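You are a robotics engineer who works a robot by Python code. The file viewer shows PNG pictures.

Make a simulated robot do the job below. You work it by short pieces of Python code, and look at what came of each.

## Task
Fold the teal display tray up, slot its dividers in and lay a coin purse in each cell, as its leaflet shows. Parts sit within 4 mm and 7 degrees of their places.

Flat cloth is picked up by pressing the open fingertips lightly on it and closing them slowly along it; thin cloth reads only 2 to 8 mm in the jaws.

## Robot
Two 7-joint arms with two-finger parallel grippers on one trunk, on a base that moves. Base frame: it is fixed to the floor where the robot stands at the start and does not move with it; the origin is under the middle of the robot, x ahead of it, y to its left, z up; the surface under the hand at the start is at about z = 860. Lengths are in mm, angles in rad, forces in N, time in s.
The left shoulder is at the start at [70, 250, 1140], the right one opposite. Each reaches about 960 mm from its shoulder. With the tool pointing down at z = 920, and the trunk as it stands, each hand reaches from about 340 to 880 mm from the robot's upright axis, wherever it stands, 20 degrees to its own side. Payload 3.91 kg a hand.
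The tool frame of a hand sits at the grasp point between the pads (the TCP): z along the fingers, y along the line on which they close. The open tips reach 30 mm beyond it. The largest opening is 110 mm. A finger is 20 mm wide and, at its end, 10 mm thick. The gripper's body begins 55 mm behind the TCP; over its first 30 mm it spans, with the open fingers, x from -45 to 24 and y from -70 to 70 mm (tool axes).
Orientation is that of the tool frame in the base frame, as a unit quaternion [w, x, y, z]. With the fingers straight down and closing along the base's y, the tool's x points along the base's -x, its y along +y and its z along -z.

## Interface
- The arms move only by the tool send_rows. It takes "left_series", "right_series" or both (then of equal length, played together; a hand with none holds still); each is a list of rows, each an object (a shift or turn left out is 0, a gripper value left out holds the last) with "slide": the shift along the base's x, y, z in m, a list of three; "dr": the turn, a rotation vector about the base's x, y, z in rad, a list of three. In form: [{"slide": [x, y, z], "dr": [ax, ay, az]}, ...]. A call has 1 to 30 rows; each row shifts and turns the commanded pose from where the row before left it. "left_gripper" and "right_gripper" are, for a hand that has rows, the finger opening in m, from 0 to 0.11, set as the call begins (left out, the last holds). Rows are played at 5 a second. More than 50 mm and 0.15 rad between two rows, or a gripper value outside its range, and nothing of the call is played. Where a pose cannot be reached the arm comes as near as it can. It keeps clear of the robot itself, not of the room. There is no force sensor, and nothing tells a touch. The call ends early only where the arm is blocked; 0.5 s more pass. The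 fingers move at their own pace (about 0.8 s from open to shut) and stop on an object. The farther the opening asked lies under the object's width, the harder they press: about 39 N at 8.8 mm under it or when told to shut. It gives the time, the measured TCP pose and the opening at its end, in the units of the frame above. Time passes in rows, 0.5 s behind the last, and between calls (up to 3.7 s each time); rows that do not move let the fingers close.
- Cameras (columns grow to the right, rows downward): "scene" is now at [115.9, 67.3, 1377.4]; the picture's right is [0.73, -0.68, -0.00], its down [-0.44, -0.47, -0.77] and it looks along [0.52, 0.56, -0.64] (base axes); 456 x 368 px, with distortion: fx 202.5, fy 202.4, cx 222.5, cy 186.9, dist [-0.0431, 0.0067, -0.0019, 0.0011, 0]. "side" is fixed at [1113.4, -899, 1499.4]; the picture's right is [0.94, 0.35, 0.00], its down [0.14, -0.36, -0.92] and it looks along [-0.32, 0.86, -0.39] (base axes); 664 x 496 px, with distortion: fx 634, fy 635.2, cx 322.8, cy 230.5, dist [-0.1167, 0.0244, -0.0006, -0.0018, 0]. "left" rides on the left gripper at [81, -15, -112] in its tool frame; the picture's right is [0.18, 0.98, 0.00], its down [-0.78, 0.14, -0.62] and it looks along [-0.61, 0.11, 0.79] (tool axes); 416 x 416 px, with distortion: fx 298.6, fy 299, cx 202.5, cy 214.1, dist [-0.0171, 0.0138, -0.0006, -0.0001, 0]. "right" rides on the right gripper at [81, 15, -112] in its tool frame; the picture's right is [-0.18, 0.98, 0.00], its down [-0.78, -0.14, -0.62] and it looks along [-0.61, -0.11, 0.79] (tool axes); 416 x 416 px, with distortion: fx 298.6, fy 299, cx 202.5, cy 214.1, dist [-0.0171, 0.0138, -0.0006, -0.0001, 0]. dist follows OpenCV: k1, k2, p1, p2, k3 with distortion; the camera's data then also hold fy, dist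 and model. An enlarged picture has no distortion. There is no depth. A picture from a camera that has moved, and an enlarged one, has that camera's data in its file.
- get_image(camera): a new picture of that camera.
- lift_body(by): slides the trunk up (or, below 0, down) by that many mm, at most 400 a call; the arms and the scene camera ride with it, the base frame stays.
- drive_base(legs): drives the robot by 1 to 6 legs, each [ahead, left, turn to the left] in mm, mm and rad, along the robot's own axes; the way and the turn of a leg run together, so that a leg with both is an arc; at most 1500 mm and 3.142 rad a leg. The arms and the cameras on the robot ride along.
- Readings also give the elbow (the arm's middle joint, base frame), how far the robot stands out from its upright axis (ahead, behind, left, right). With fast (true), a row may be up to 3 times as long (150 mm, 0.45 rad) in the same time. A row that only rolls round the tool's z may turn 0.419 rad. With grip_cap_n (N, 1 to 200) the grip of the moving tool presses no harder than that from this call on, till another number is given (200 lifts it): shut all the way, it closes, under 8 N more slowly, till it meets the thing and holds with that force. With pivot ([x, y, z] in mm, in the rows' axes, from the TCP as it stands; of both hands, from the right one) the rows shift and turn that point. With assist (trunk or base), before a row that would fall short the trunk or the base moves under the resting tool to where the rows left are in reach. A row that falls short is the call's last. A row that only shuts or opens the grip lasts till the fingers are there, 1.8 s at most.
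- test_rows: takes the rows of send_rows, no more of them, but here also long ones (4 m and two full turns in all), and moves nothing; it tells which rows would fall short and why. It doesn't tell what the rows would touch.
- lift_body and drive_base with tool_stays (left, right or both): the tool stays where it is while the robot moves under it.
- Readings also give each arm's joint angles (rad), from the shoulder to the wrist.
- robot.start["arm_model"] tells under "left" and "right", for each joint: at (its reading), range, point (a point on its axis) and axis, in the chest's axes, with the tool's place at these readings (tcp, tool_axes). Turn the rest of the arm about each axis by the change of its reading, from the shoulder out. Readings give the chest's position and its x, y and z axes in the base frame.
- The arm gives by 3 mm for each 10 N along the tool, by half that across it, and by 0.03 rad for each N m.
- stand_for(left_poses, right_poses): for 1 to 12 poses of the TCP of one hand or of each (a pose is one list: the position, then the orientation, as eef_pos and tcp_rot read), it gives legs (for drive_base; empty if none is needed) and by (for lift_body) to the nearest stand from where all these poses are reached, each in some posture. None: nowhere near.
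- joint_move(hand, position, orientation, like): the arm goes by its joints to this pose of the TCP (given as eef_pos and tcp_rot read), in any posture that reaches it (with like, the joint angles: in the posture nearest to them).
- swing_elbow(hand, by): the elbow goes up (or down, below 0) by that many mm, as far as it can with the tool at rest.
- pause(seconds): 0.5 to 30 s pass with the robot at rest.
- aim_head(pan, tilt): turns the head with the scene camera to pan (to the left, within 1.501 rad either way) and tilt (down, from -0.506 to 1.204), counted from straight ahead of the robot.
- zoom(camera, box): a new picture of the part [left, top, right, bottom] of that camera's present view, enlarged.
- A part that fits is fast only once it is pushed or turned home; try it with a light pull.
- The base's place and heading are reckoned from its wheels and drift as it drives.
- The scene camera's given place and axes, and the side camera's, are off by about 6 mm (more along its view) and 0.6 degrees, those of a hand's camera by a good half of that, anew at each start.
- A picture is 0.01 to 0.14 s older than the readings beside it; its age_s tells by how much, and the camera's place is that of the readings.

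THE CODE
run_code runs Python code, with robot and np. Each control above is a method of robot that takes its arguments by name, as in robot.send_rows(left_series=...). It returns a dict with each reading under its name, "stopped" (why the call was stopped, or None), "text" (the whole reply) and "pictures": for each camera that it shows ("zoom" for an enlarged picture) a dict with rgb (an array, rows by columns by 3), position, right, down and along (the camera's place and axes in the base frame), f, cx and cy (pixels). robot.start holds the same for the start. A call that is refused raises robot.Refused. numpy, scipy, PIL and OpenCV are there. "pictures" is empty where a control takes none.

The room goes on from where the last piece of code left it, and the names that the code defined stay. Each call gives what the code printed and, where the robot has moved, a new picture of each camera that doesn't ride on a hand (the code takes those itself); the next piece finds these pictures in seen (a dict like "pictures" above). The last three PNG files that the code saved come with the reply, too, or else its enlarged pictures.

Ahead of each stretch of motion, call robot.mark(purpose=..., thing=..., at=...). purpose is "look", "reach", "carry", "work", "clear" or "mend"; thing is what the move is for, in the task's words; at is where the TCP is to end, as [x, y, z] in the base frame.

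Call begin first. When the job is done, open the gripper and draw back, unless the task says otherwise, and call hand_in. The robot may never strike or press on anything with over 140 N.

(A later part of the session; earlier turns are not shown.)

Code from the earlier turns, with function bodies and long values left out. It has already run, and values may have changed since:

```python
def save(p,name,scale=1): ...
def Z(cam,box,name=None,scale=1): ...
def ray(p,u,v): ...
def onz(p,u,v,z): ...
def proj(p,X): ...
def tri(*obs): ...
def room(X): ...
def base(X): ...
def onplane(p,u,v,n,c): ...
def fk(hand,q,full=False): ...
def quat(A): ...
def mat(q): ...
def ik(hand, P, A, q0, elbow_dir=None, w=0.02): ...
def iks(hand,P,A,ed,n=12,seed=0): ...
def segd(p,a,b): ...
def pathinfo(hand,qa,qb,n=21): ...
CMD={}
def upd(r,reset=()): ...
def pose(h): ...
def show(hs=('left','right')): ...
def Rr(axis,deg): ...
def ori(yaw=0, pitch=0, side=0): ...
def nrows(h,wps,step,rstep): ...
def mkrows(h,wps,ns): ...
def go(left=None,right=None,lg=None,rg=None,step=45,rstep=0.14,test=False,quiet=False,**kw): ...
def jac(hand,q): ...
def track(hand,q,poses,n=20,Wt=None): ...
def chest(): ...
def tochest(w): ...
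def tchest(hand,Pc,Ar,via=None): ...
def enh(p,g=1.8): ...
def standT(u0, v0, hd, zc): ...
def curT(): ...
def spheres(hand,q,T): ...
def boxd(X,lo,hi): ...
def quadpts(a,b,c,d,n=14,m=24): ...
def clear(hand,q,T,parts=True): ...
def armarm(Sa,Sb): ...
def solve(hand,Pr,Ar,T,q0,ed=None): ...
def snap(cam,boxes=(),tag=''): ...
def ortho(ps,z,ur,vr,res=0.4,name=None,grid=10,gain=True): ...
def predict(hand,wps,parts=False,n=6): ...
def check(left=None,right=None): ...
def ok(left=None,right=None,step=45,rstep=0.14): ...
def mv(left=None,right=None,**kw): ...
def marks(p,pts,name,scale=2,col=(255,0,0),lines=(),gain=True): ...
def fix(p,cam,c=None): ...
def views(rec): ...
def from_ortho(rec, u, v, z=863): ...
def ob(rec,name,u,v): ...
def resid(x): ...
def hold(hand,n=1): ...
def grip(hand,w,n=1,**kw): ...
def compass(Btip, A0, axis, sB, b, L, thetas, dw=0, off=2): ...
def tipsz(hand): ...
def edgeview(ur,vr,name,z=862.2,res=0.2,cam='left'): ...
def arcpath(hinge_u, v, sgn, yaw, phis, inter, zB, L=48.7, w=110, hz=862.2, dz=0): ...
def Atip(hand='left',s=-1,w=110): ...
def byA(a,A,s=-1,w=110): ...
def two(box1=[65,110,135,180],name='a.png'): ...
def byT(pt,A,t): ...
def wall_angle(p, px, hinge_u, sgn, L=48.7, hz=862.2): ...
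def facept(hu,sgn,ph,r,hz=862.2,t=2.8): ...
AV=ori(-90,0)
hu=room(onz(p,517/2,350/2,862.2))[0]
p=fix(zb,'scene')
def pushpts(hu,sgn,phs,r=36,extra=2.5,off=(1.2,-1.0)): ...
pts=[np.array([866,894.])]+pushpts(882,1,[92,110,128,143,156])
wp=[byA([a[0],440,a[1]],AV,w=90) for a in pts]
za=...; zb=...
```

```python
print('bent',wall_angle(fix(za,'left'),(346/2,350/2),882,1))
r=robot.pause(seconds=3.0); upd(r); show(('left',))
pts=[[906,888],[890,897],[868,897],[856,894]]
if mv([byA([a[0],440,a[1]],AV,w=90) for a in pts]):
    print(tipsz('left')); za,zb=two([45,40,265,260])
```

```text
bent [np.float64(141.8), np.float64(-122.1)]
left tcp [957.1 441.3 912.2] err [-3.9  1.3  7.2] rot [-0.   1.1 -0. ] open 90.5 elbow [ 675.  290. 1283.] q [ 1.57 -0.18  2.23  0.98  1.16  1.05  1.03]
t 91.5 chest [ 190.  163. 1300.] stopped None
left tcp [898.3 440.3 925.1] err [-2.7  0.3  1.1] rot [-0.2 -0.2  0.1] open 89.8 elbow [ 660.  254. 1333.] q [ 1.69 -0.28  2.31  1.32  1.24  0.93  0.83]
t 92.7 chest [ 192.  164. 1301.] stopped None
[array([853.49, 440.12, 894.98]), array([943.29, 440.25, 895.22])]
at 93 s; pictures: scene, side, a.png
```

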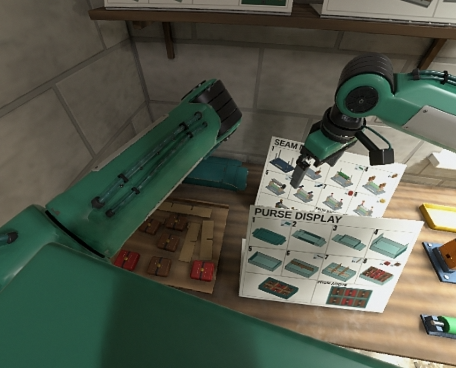

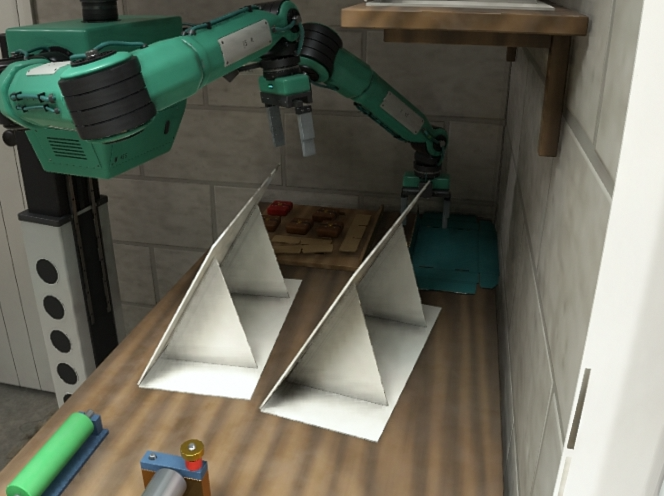

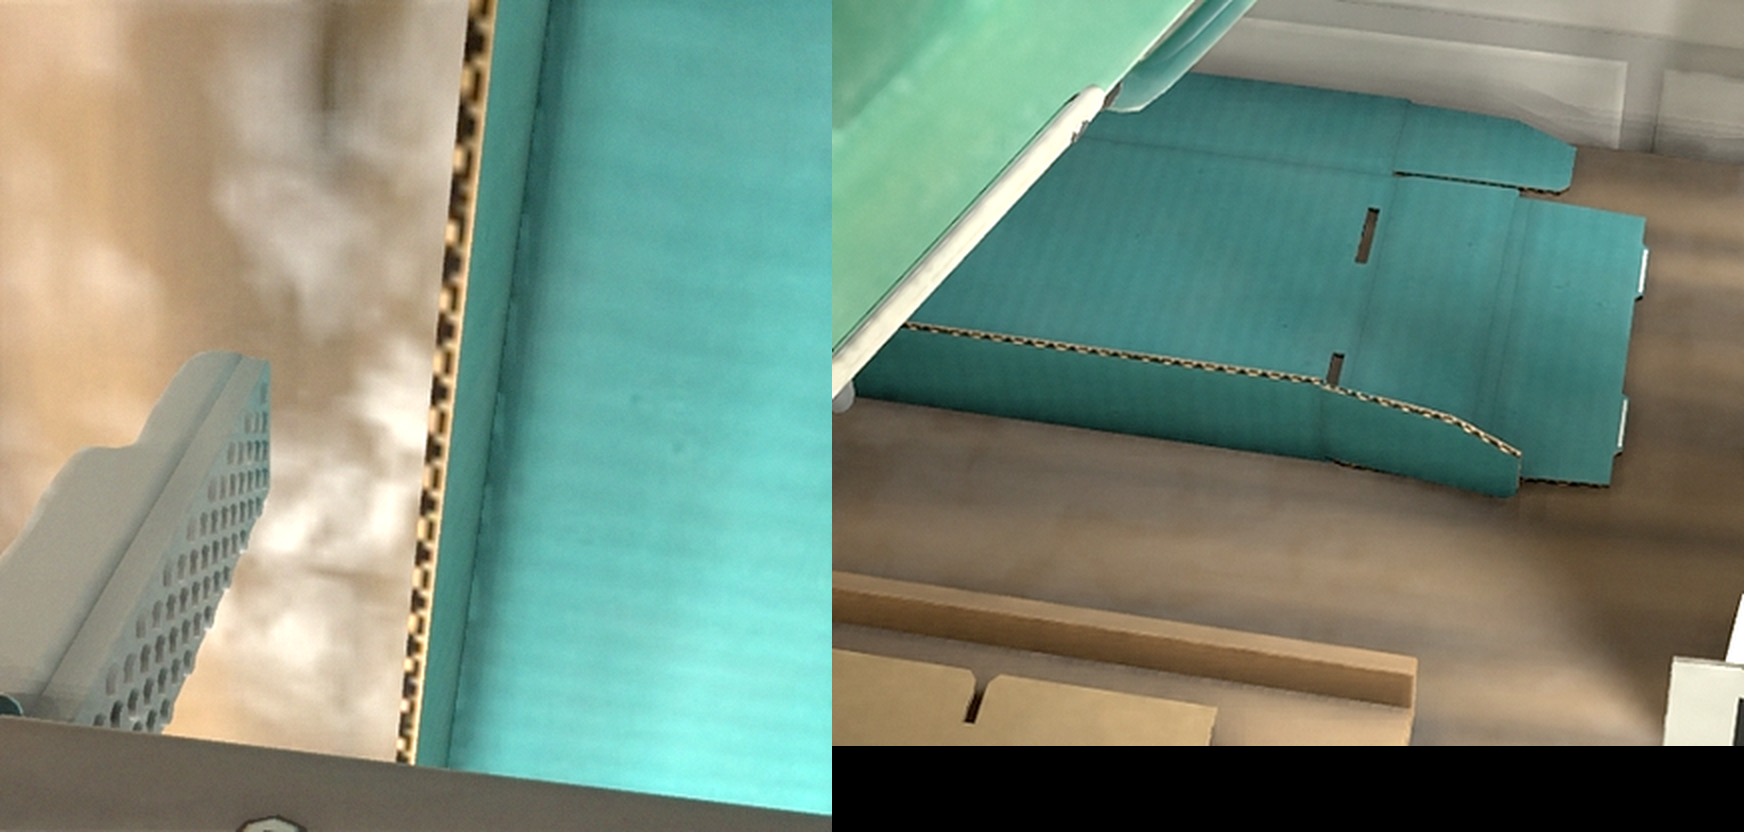

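```python
p=fix(za,'left'); hu=room(onz(p,507/2,350/2,862.2))[0]; print(hu,wall_angle(p,(458/2,350/2),hu,1),wall_angle(p,(458/2,350/2),882,1))
p=fix(zb,'scene'); print(wall_angle(p,((1100-832)/2,348/2),882,1))
R9=snap('right',[[225,145,305,225]]); save(enh(R9['zooms'][0]),'a.png',2)
save(enh(robot.get_image(camera='left')['pictures']['left']),'b.png',2)
z2=Z('side',[400,200,500,300]); save(enh(z2),'c.png',1.5)
```

```text
883.9211948427097 [np.float64(83.3), np.float64(-78.4)] [np.float64(85.6), np.float64(-80.6)]
[np.float64(82.8), np.float64(-167.6)]
at 93 s; pictures: a.png, b.png, c.png
```

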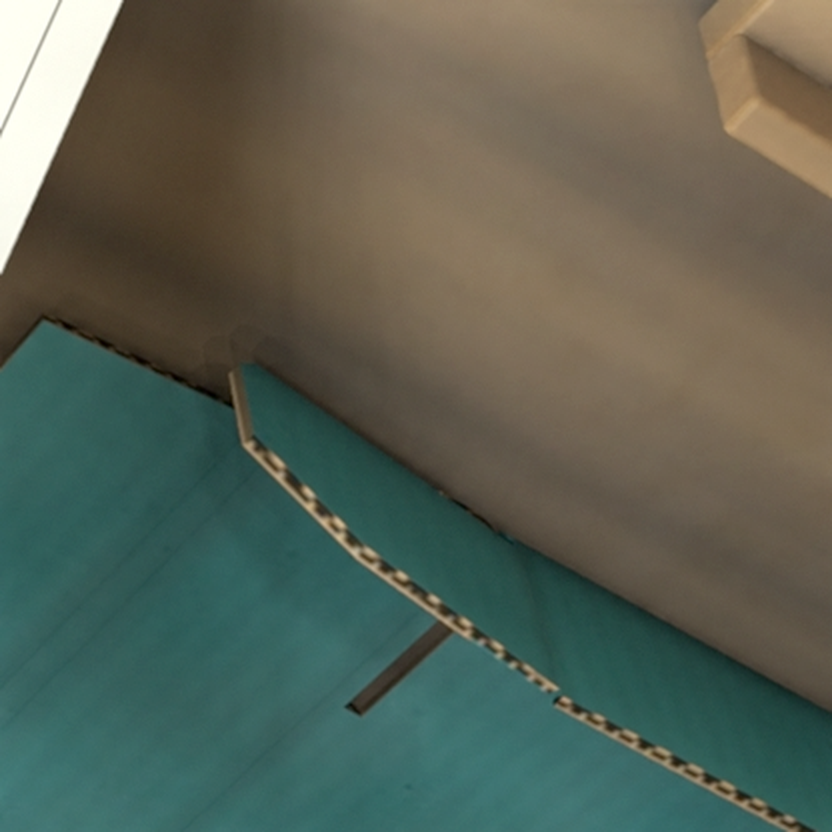

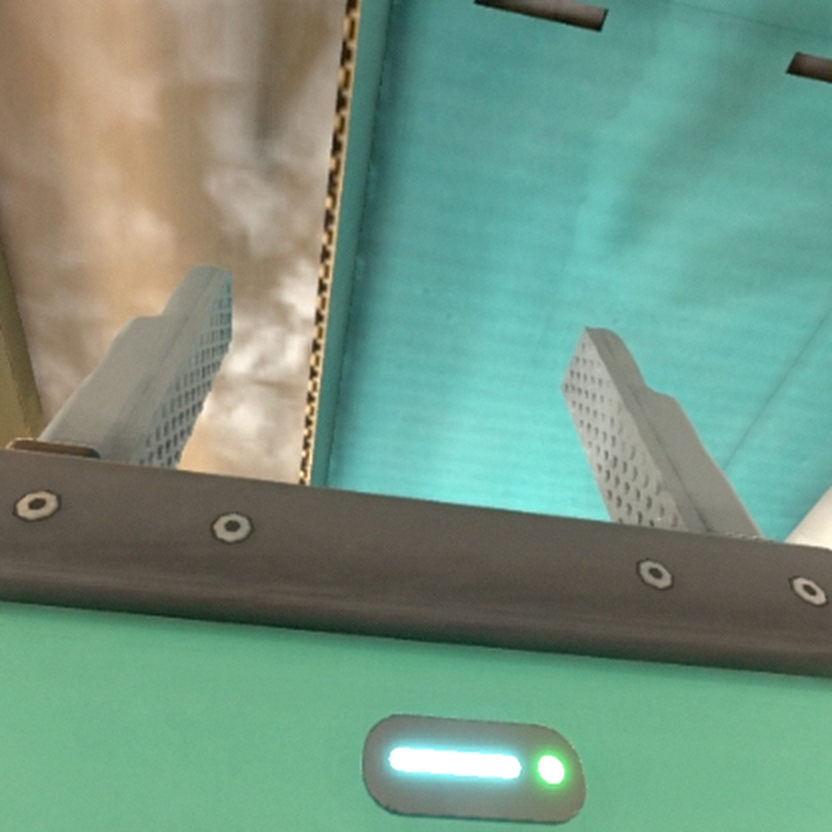

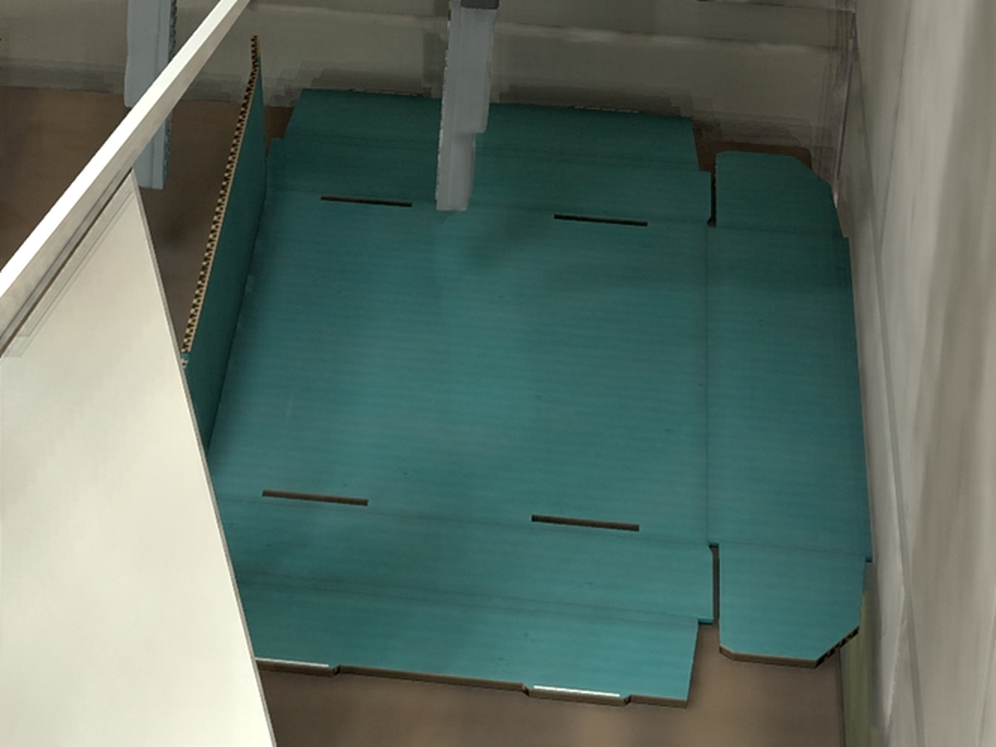

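```python
pts=[np.array([878,896.])]+pushpts(882,1,[110,130,146,160],r=39)
wp=[byA([a[0],440,a[1]],AV,w=90) for a in pts]; print([a.round(1) for a in pts])
if mv(wp):
    za=Z('left',[45,40,265,260]); save(za,'b.png',1); ZB1=za
    r=robot.pause(seconds=2.5); upd(r); show(('left',)); za=Z('left',[45,40,265,260]); save(za,'c.png',1); ZB2=za
    pts=[[908,889],[890,897],[868,897]]
    mv([byA([a[0],440,a[1]],AV,w=90) for a in pts])
    za,zb=two([45,40,265,260])
```

```text
[array([878., 896.]), array([896.3, 897.5]), array([908. , 890.5]), array([915.4, 882.2]), array([919.7, 873.6])]
left tcp [960.7 441.2 913.7] err [-4.1  1.2 10.1] rot [0.1 1.9 0.1] open 91.5 elbow [ 673.  295. 1284.] q [ 1.55 -0.17  2.22  0.94  1.14  1.07  1.06]
t 94.1 chest [ 187.  164. 1303.] stopped None
left tcp [961.1 440.5 911.4] err [-3.7  0.5  7.8] rot [0.1 1.5 0.1] open 90.7 elbow [ 673.  295. 1284.] q [ 1.55 -0.17  2.23  0.94  1.15  1.06  1.05]
t 96.8 chest [ 188.  164. 1301.] stopped None
left tcp [913.2 439.7 927.6] err [ 0.2 -0.3  0.6] rot [-0.2 -0.2  0.2] open 89.6 elbow [ 661.  256. 1327.] q [ 1.67 -0.28  2.28  1.27  1.24  0.96  0.86]
t 98.1 chest [ 192.  164. 1301.] stopped None
at 98 s; pictures: scene, side, b.png, c.png, a.png
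```

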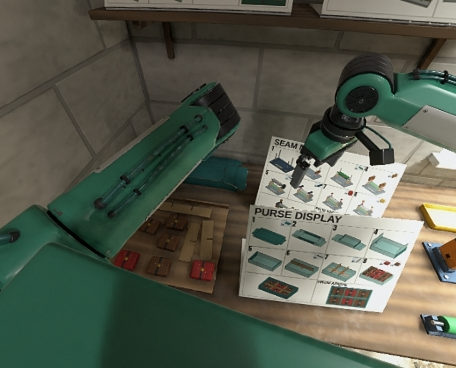

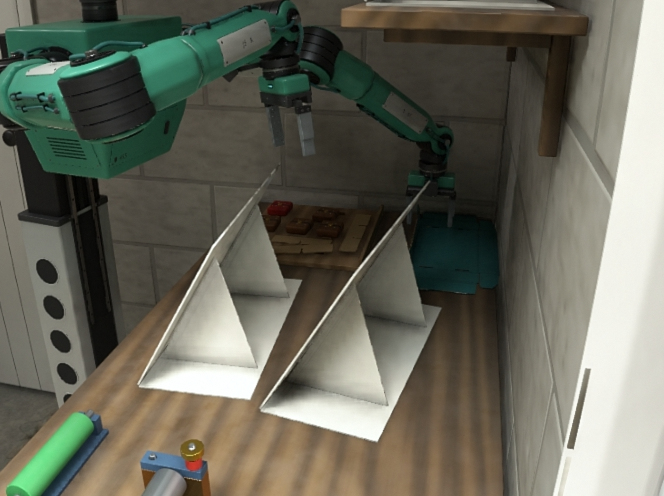

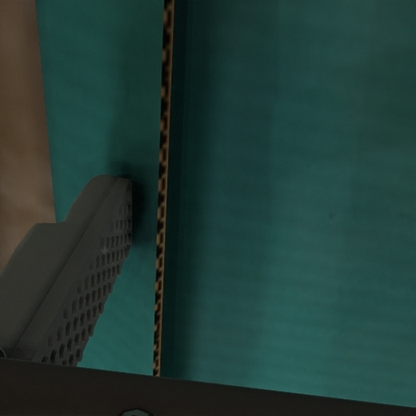

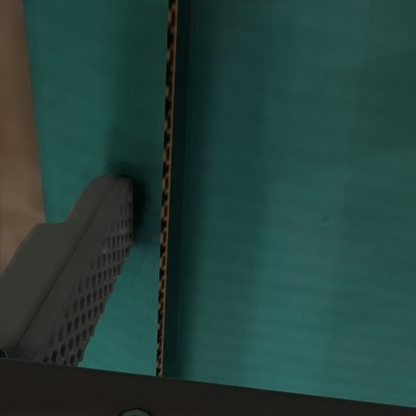

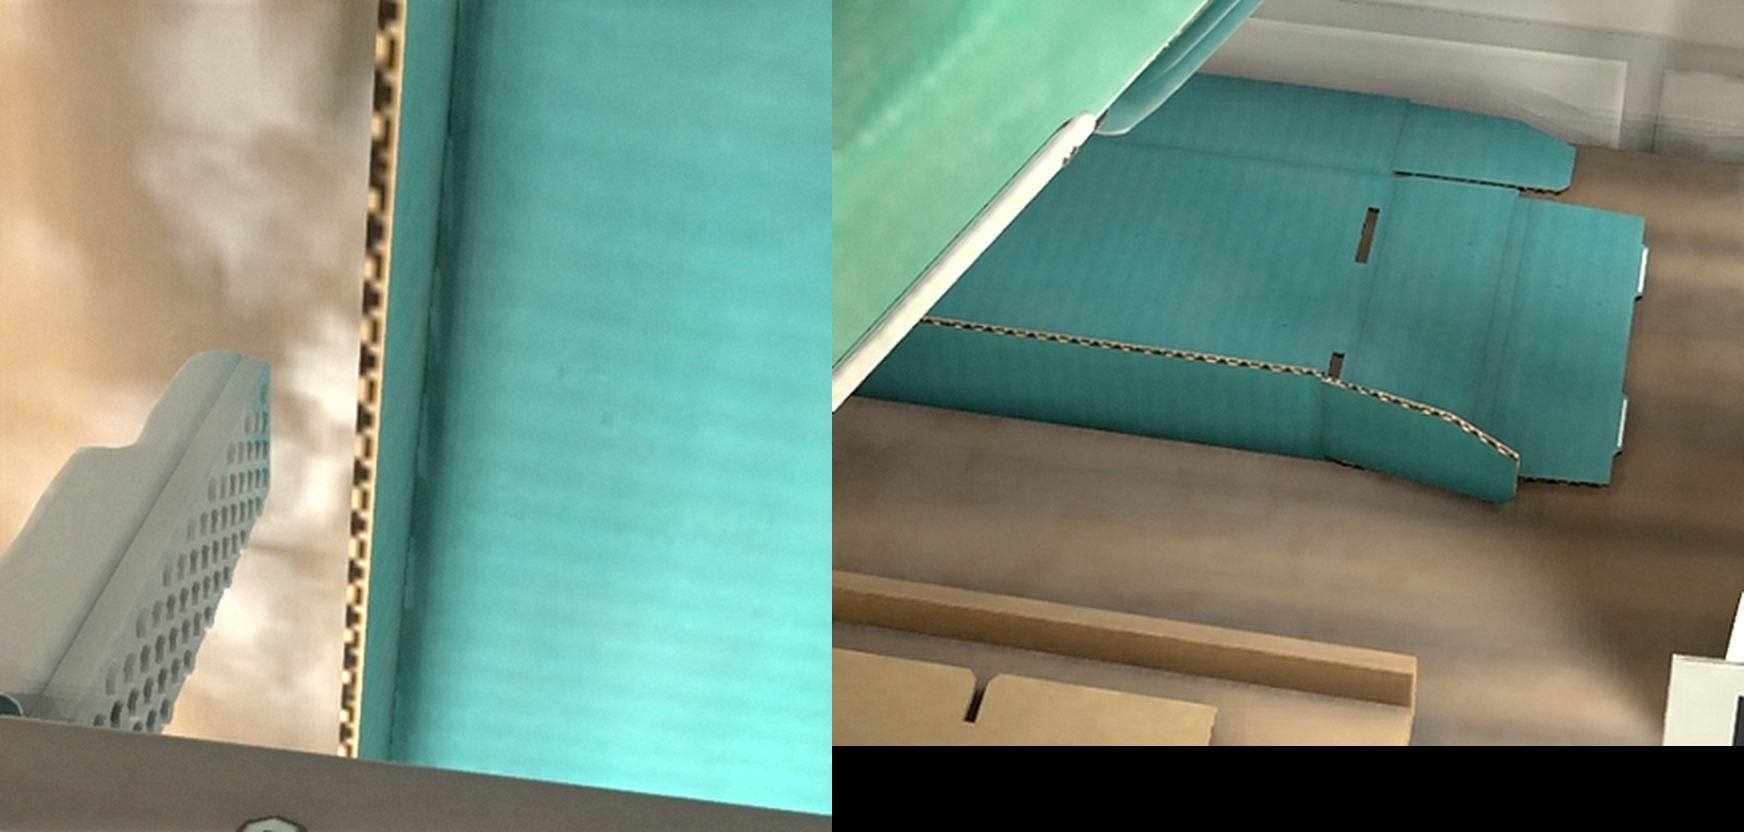

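```python
def wa(p,px,hu,sgn):  # px on the middle of the free edge, hinge at mid thickness
    return wall_angle(p,px,hu,sgn,48.7,860.8)
print('bent',wa(fix(ZB1,'left'),(164,175),882.3,1),wa(fix(ZB2,'left'),(167.5,175),882.3,1))
p=fix(za,'left'); print(room(onz(p,428/2,350/2,862.2)),wa(p,(372/2,350/2),882.3,1))
p=fix(zb,'scene'); print(wa(p,((1100-832)/2,344/2),882.3,1))
save(enh(robot.get_image(camera='left')['pictures']['left']),'b.png',2)
```

```text
bent [np.float64(142.5), np.float64(-120.0)] [np.float64(147.4), np.float64(-126.3)]
[883.24 437.26 862.2 ] [np.float64(87.3), np.float64(-73.2)]
[np.float64(85.9), np.float64(-170.9)]
at 98 s; pictures: b.png
```

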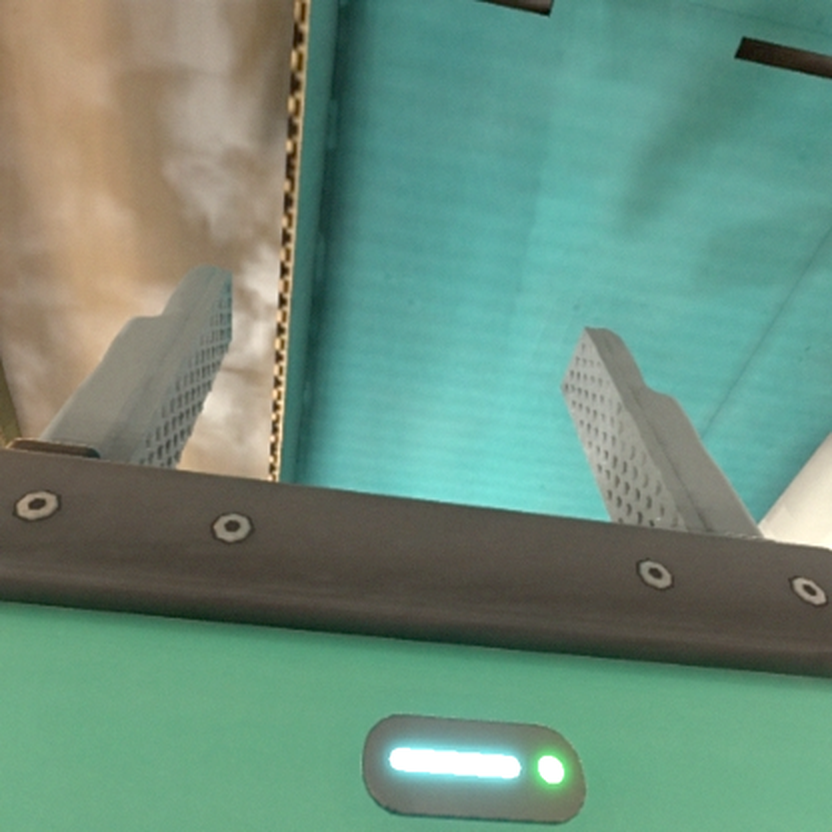

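```python
robot.mark(purpose='reach',thing='teal display tray',at=list(base([882,440,912])))
if mv([([882.3,440,911],AV)],lg=40,step=18):
    grip('left',0,grip_cap_n=20)
    robot.mark(purpose='carry',thing='teal display tray',at=list(base([800,434,912])))
    wp=[([870,436,911.5],None,12),([812,434,911.5],None,22),([801,434,911.5],None,11)]; check(wp)
    if mv(wp):
        save(enh(robot.get_image(camera='left')['pictures']['left']),'a.png',2); zb=Z('scene',[170,150,256,222],'b.png',2)
```

```text
left tcp [880.1 439.5 911. ] err [-2.2 -0.5  0. ] rot [-0.1 -0.1  0.2] open 40.1 elbow [ 658.  245. 1332.] q [ 1.69 -0.3   2.33  1.38  1.27  0.89  0.78]
t 98.9 chest [ 192.  164. 1300.] stopped None
left tcp [881.8 439.8 912.7] err [-0.5 -0.2  1.7] rot [ 0.2 -0.2  0.2] open 2.2 elbow [ 658.  246. 1333.] q [ 1.69 -0.3   2.33  1.38  1.27  0.89  0.78]
t 100.7 chest [ 192.  164. 1300.] stopped None
left q_end [ 1.77 -0.37  2.42  1.67  1.41  0.79  0.56] {}
arm-arm 59
left tcp [798.9 433.8 913.4] err [-2.1 -0.2  1.9] rot [ 0.1 -0.2  0.2] open 2.2 elbow [ 640.  220. 1366.] q [ 1.78 -0.37  2.43  1.69  1.42  0.77  0.55]
t 102.3 chest [ 191.  164. 1302.] stopped None
at 102 s; pictures: scene, side, a.png, b.png
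```

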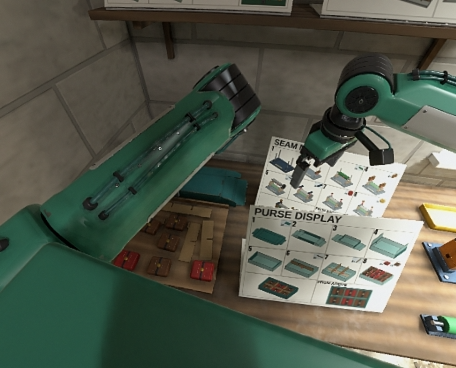

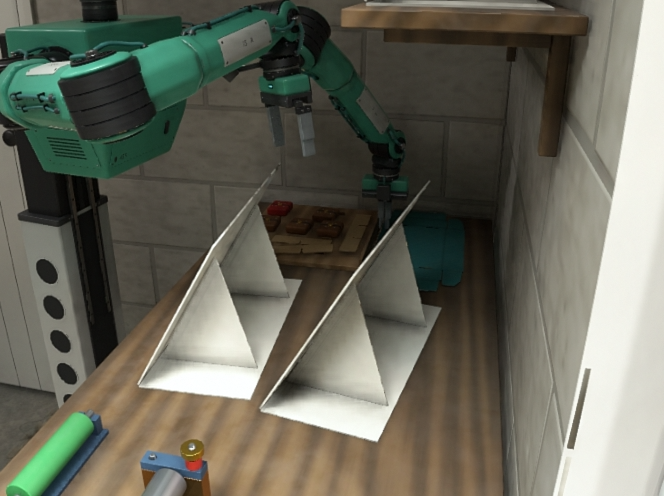

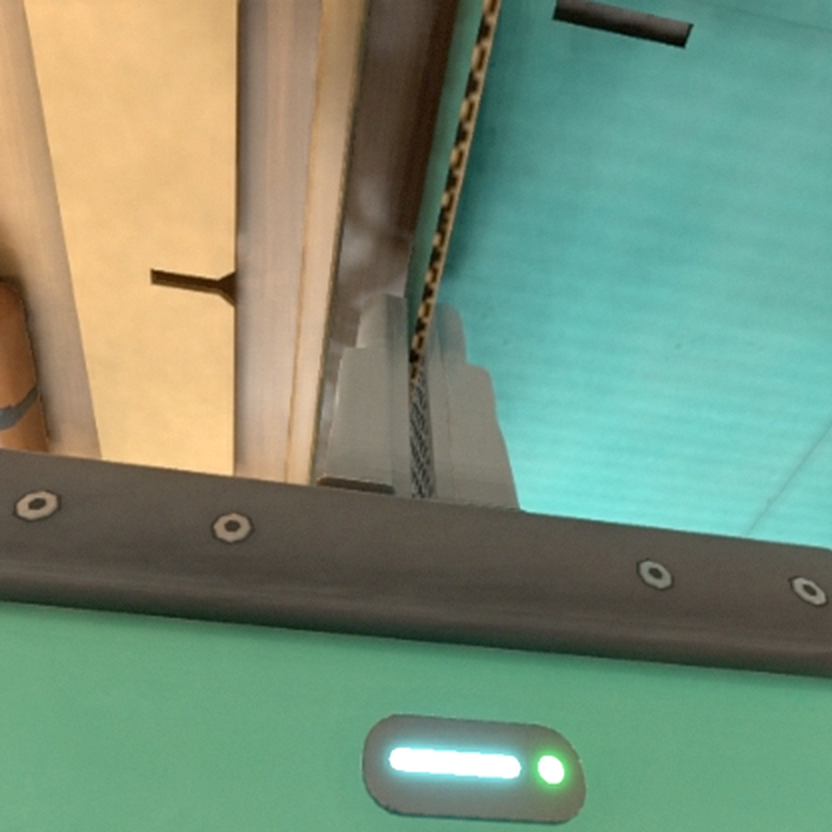

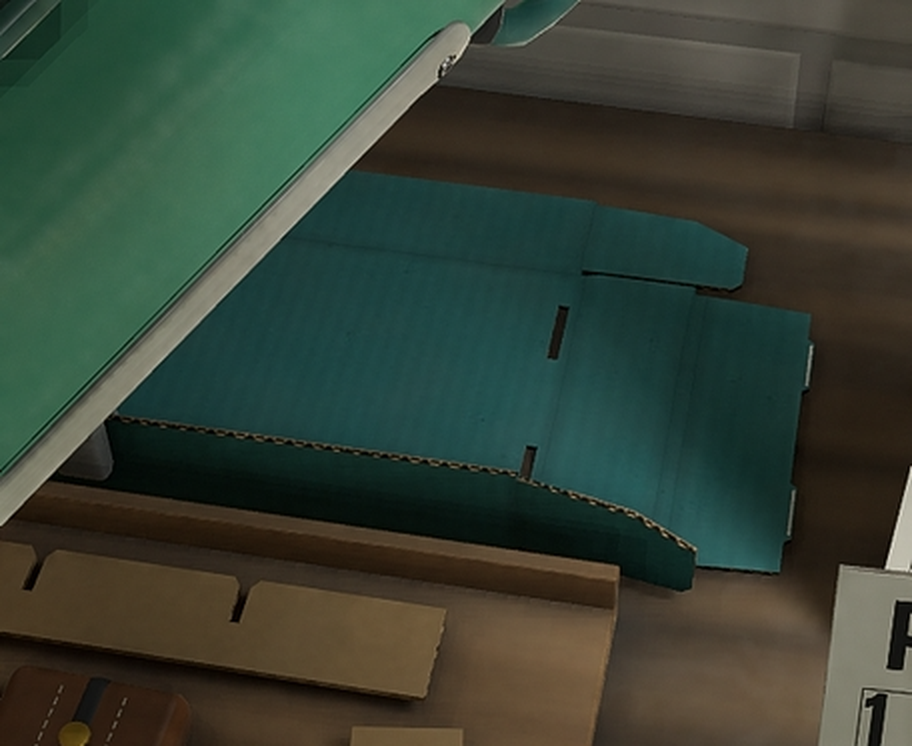

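```python
robot.mark(purpose='clear',thing='teal display tray',at=list(base([803,434,950])))
grip('left',12,grip_cap_n=200)
mv([([803,436,952],None)],quiet=True)
robot.mark(purpose='reach',thing='far long wall of the display tray',at=list(base([955,425,890])))
wp=[([880,432,960],None),([945,425,945],ori(-90,-1.0)),([956,425,915],None)]; check(wp)
if mv(wp,lg=110):
    L10=edgeview((770,1030),(330,530),'a.png',res=0.28); C10=snap('scene',[[170,150,256,222]]); ortho(views(C10),862.2,(760,1030),(140,420),0.3,'b.png')
```

```text
left tcp [799.1 434.  913.7] err [-1.9  0.   2.2] rot [ 0.2 -0.2  0.2] open 12.2 elbow [ 640.  220. 1366.] q [ 1.78 -0.37  2.43  1.68  1.41  0.78  0.55]
t 102.9 chest [ 191.  164. 1302.] stopped None
left q_end [ 1.57 -0.21  2.25  0.99  1.14  1.04  1.05] {}
arm-arm 63
left tcp [955.4 424.9 917.3] err [-0.6 -0.1  2.3] rot [-0.  -0.1  0.1] open 110.1 elbow [ 668.  276. 1296.] q [ 1.58 -0.23  2.23  1.03  1.17  1.04  1.03]
t 105.3 chest [ 191.  164. 1302.] stopped None
at 105 s; pictures: scene, side, a.png, b.png
```

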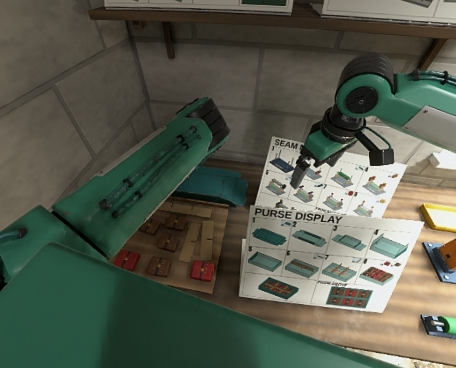

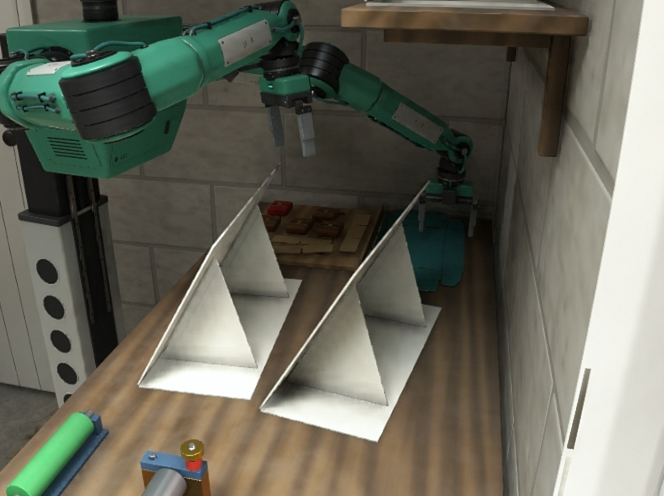

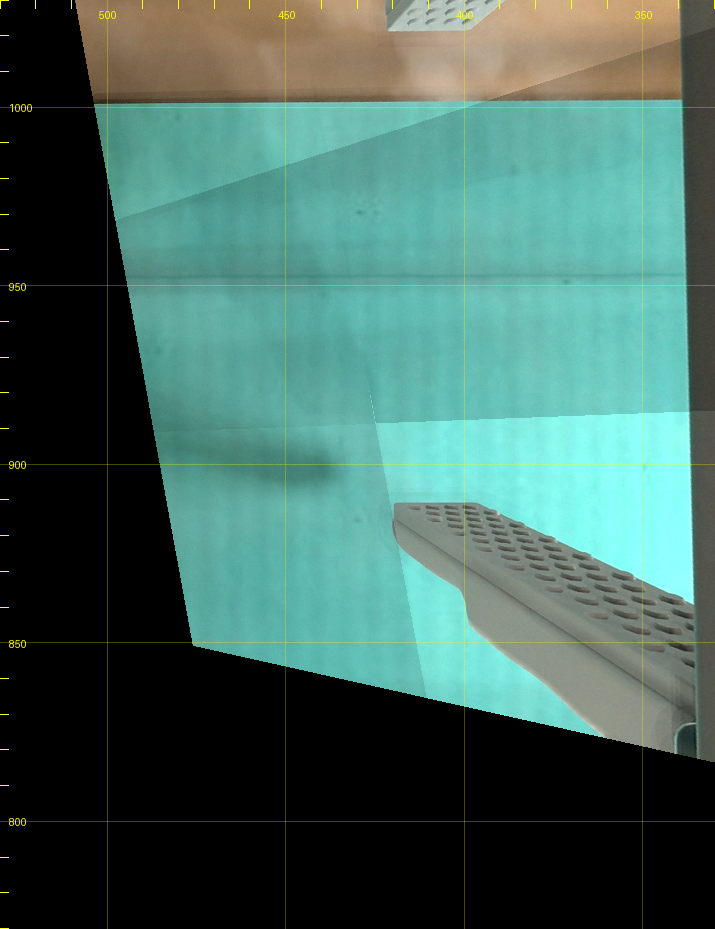

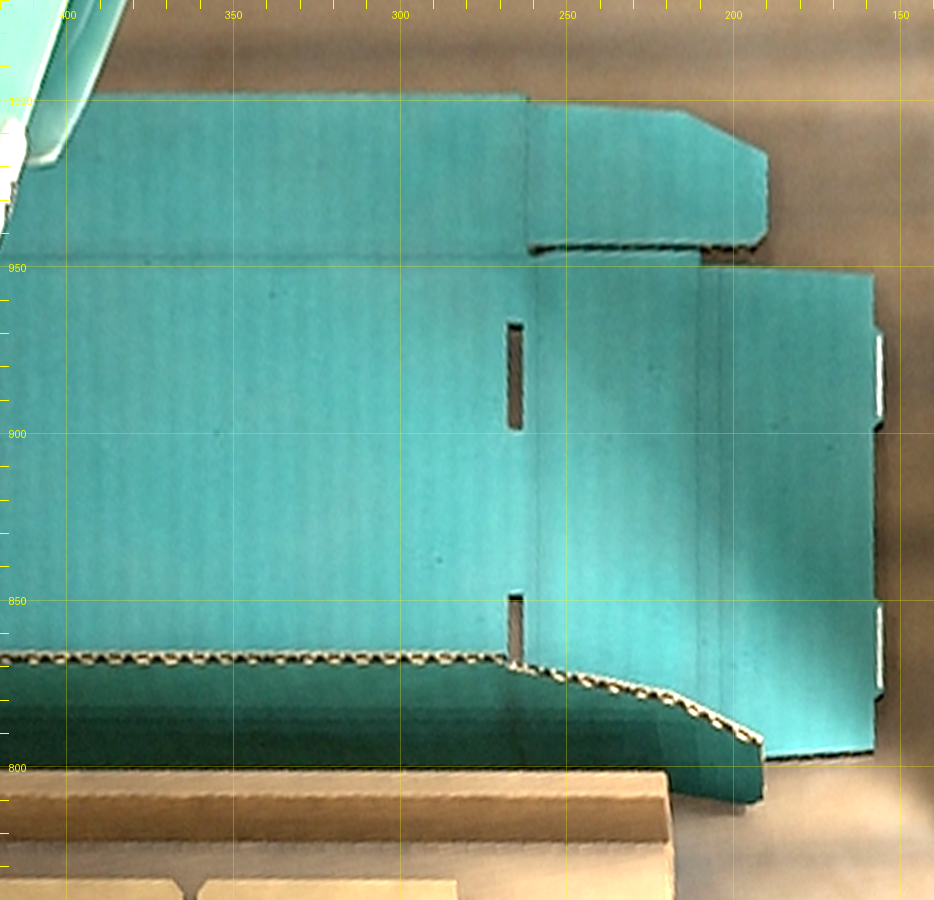

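```python
robot.mark(purpose='work',thing='far long wall of the display tray',at=list(base([932,425,882])))
wp=[([952,425,896],ori(-90,-1.5),19),([952,425,888.7],None,7),([936,425,888.7],None,8),([929.5,425,888.7],None,4)]
if mv(wp):
    print(tipsz('left')); za0=Z('left',[280,150,350,220])
    C11=snap('scene',[[170,150,256,222]]); ortho(views(C11),862.2,(760,1030),(140,420),0.3,'b.png'); save(enh(za0),'a.png',2)
```

```text
left tcp [930.1 423.9 890.8] err [ 0.6 -1.1  2.1] rot [-0.1 -0.1  0.1] open 110.1 elbow [ 667.  270. 1294.] q [ 1.58 -0.24  2.29  1.11  1.18  0.97  0.98]
t 107.3 chest [ 192.  164. 1301.] stopped None
[array([874.34, 423.72, 862.15]), array([984.41, 423.88, 859.47])]
at 107 s; pictures: scene, side, b.png, a.png
```

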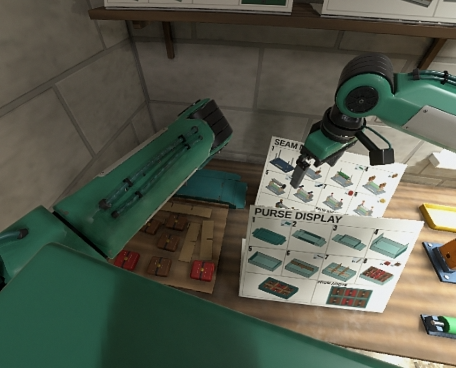

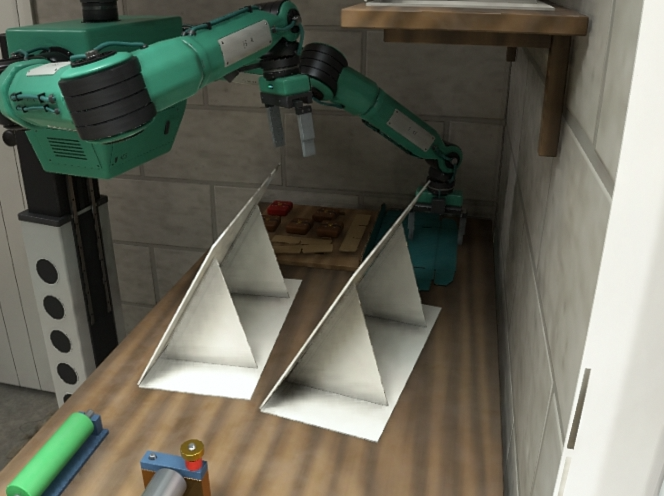

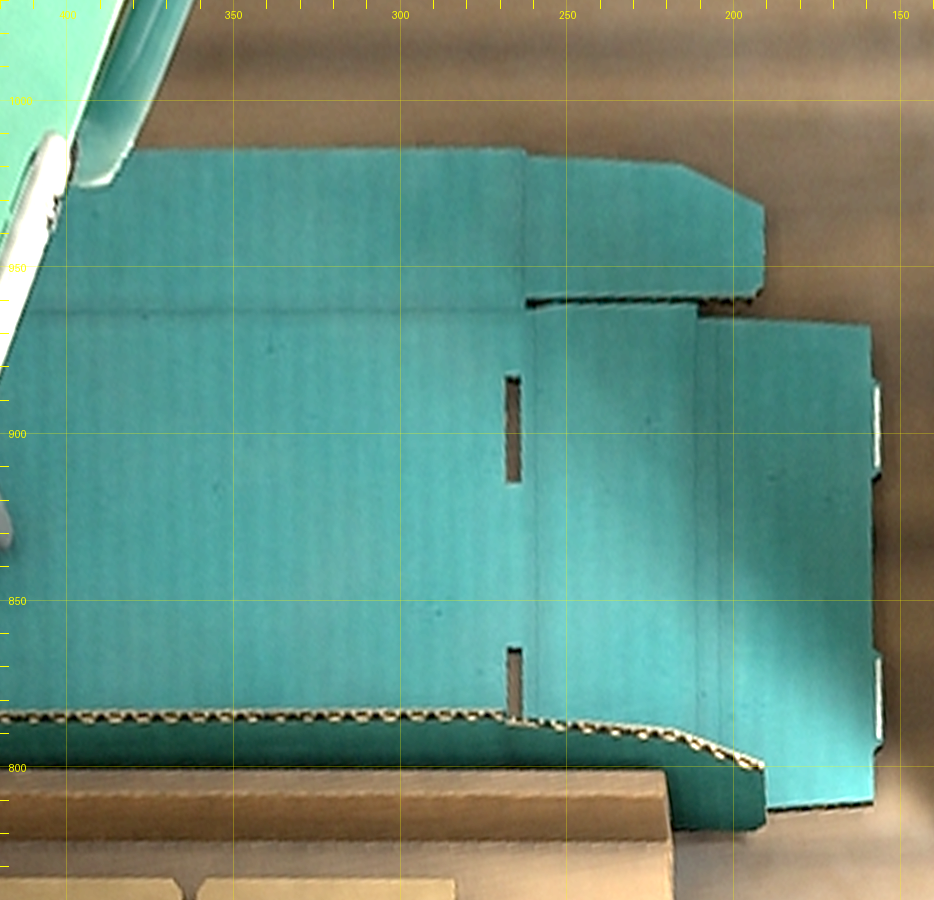

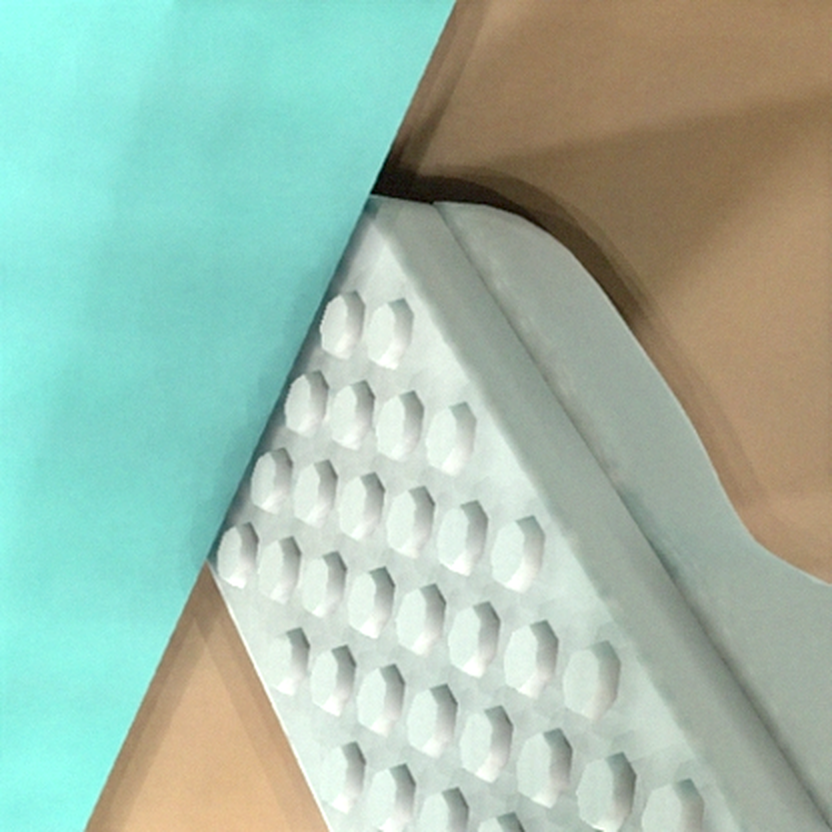

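```python
go([([930,425,882],ori(-90,-1.0),4)]); print(tipsz('left'))
grip('left',70,n=1,grip_cap_n=19); print(tipsz('left'))
za=Z('left',[265,150,335,220]); save(enh(za),'a.png',2)
C11=snap('scene',[[170,150,256,222]]); ortho(views(C11),862.2,(760,1030),(140,420),0.3,'b.png')
```

```text
left tcp [930.1 423.7 890.6] err [ 0.1 -1.3  8.6] rot [0.1 0.3 0.2] open 110.1 elbow [ 667.  268. 1292.] q [ 1.58 -0.24  2.28  1.1   1.18  0.97  0.98]
t 107.9 chest [ 190.  165. 1302.] stopped None
[array([874.36, 423.57, 861.85]), array([984.43, 423.88, 859.37])]
left tcp [933.4 425.  891.7] err [3.4 0.  9.7] rot [-0.1  0.4 -0. ] open 95.4 elbow [ 670.  273. 1293.] q [ 1.58 -0.24  2.28  1.09  1.18  0.98  0.98]
t 113.1 chest [ 192.  164. 1301.] stopped None
[array([884.98, 424.95, 862.87]), array([980.36, 424.94, 860.55])]
at 114 s; pictures: scene, side, a.png, b.png
```

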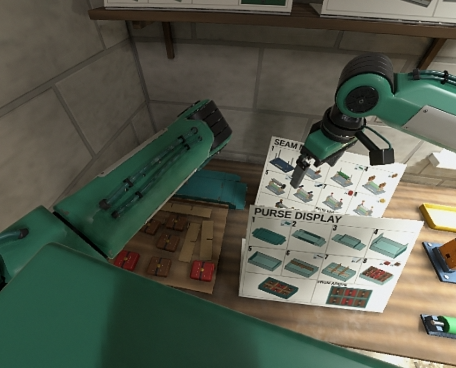

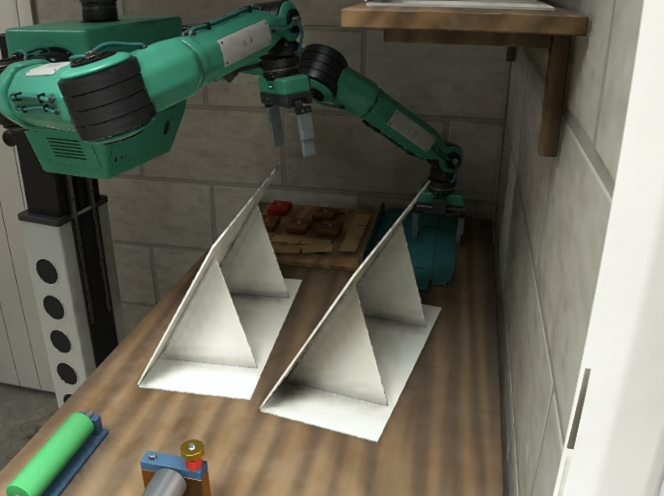

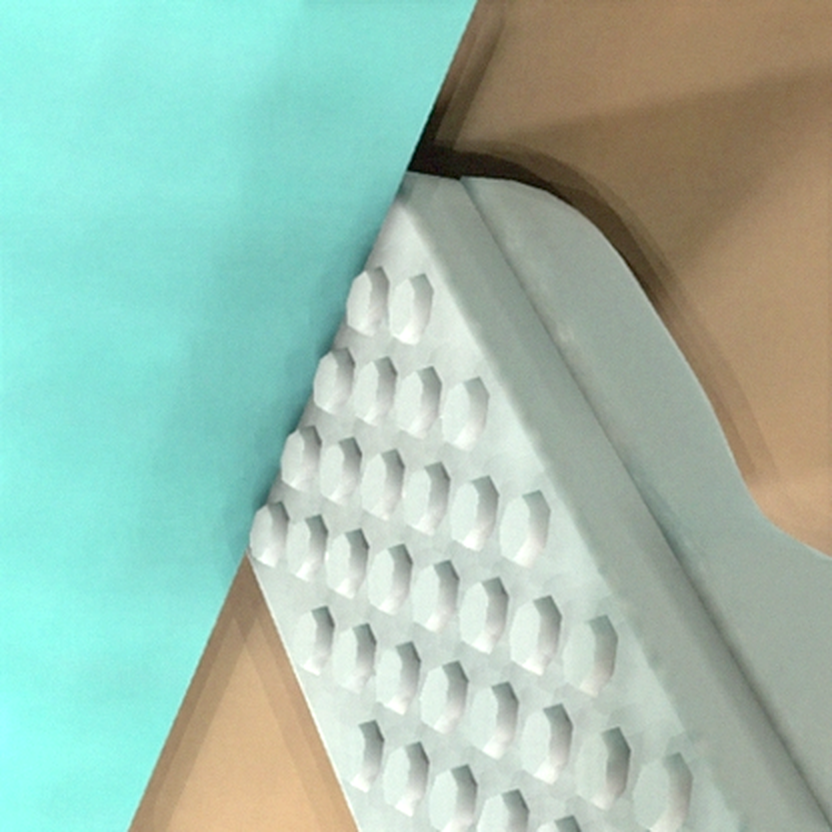

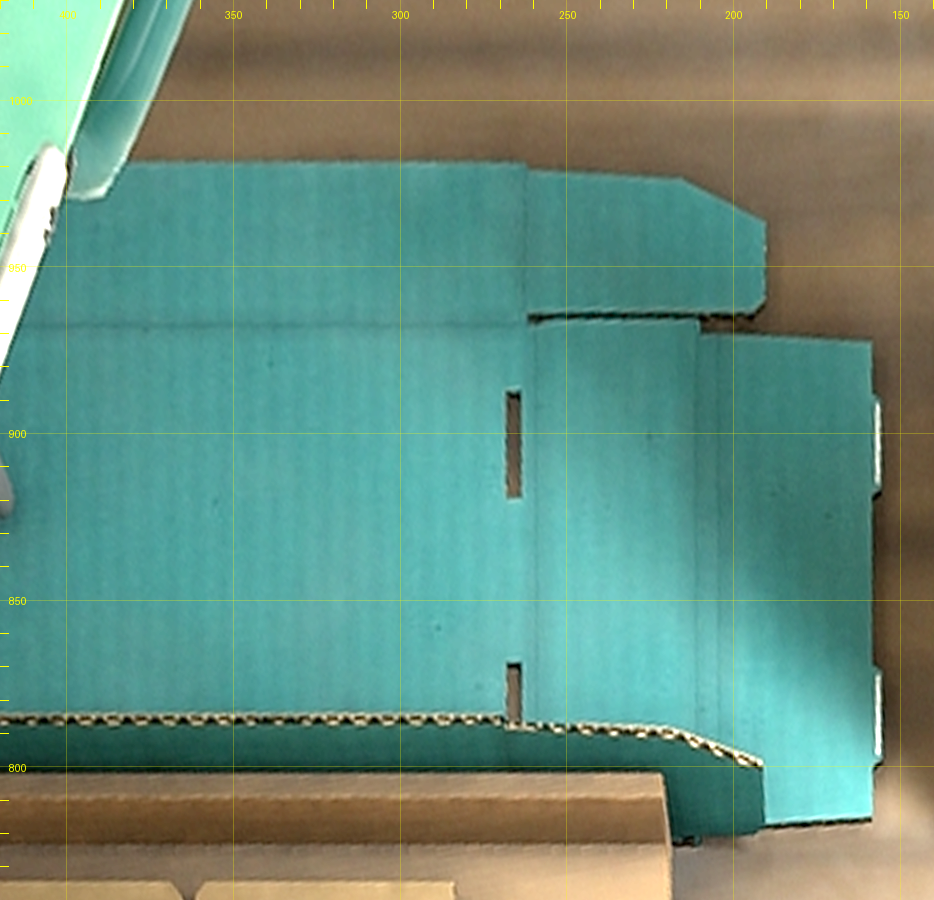

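```python
A0=ori(-90,-1.0); Bt=room(CMD['left'][0])+A0@np.array([0,-(95.4/2+8),30]); print(Bt)
wp=compass(Bt,A0,[0,-1,0],-1,47,48.7,[3,6,10,14,18,22],dw=-0.3,off=8)
check(wp)
if mv(wp,lg=55,grip_cap_n=19):
    print(tipsz('left')); za,zb=two([150,60,350,260])
```

```text
[873.78 425.   852.98]
left q_end [ 1.74 -0.27  2.51  1.48  1.76  0.53  0.3 ] {}
arm-arm 88
left tcp [909.  424.4 904.7] err [-2.9 -0.6  5. ] rot [-0.   0.7 -0.2] open 65.6 elbow [ 659.  252. 1356.] q [ 1.76 -0.28  2.51  1.5   1.74  0.55  0.31]
t 117.6 chest [ 189.  163. 1301.] stopped None
[array([888.62, 424.45, 865.18]), array([950.14, 424.23, 887.96])]
at 118 s; pictures: scene, side, a.png
```

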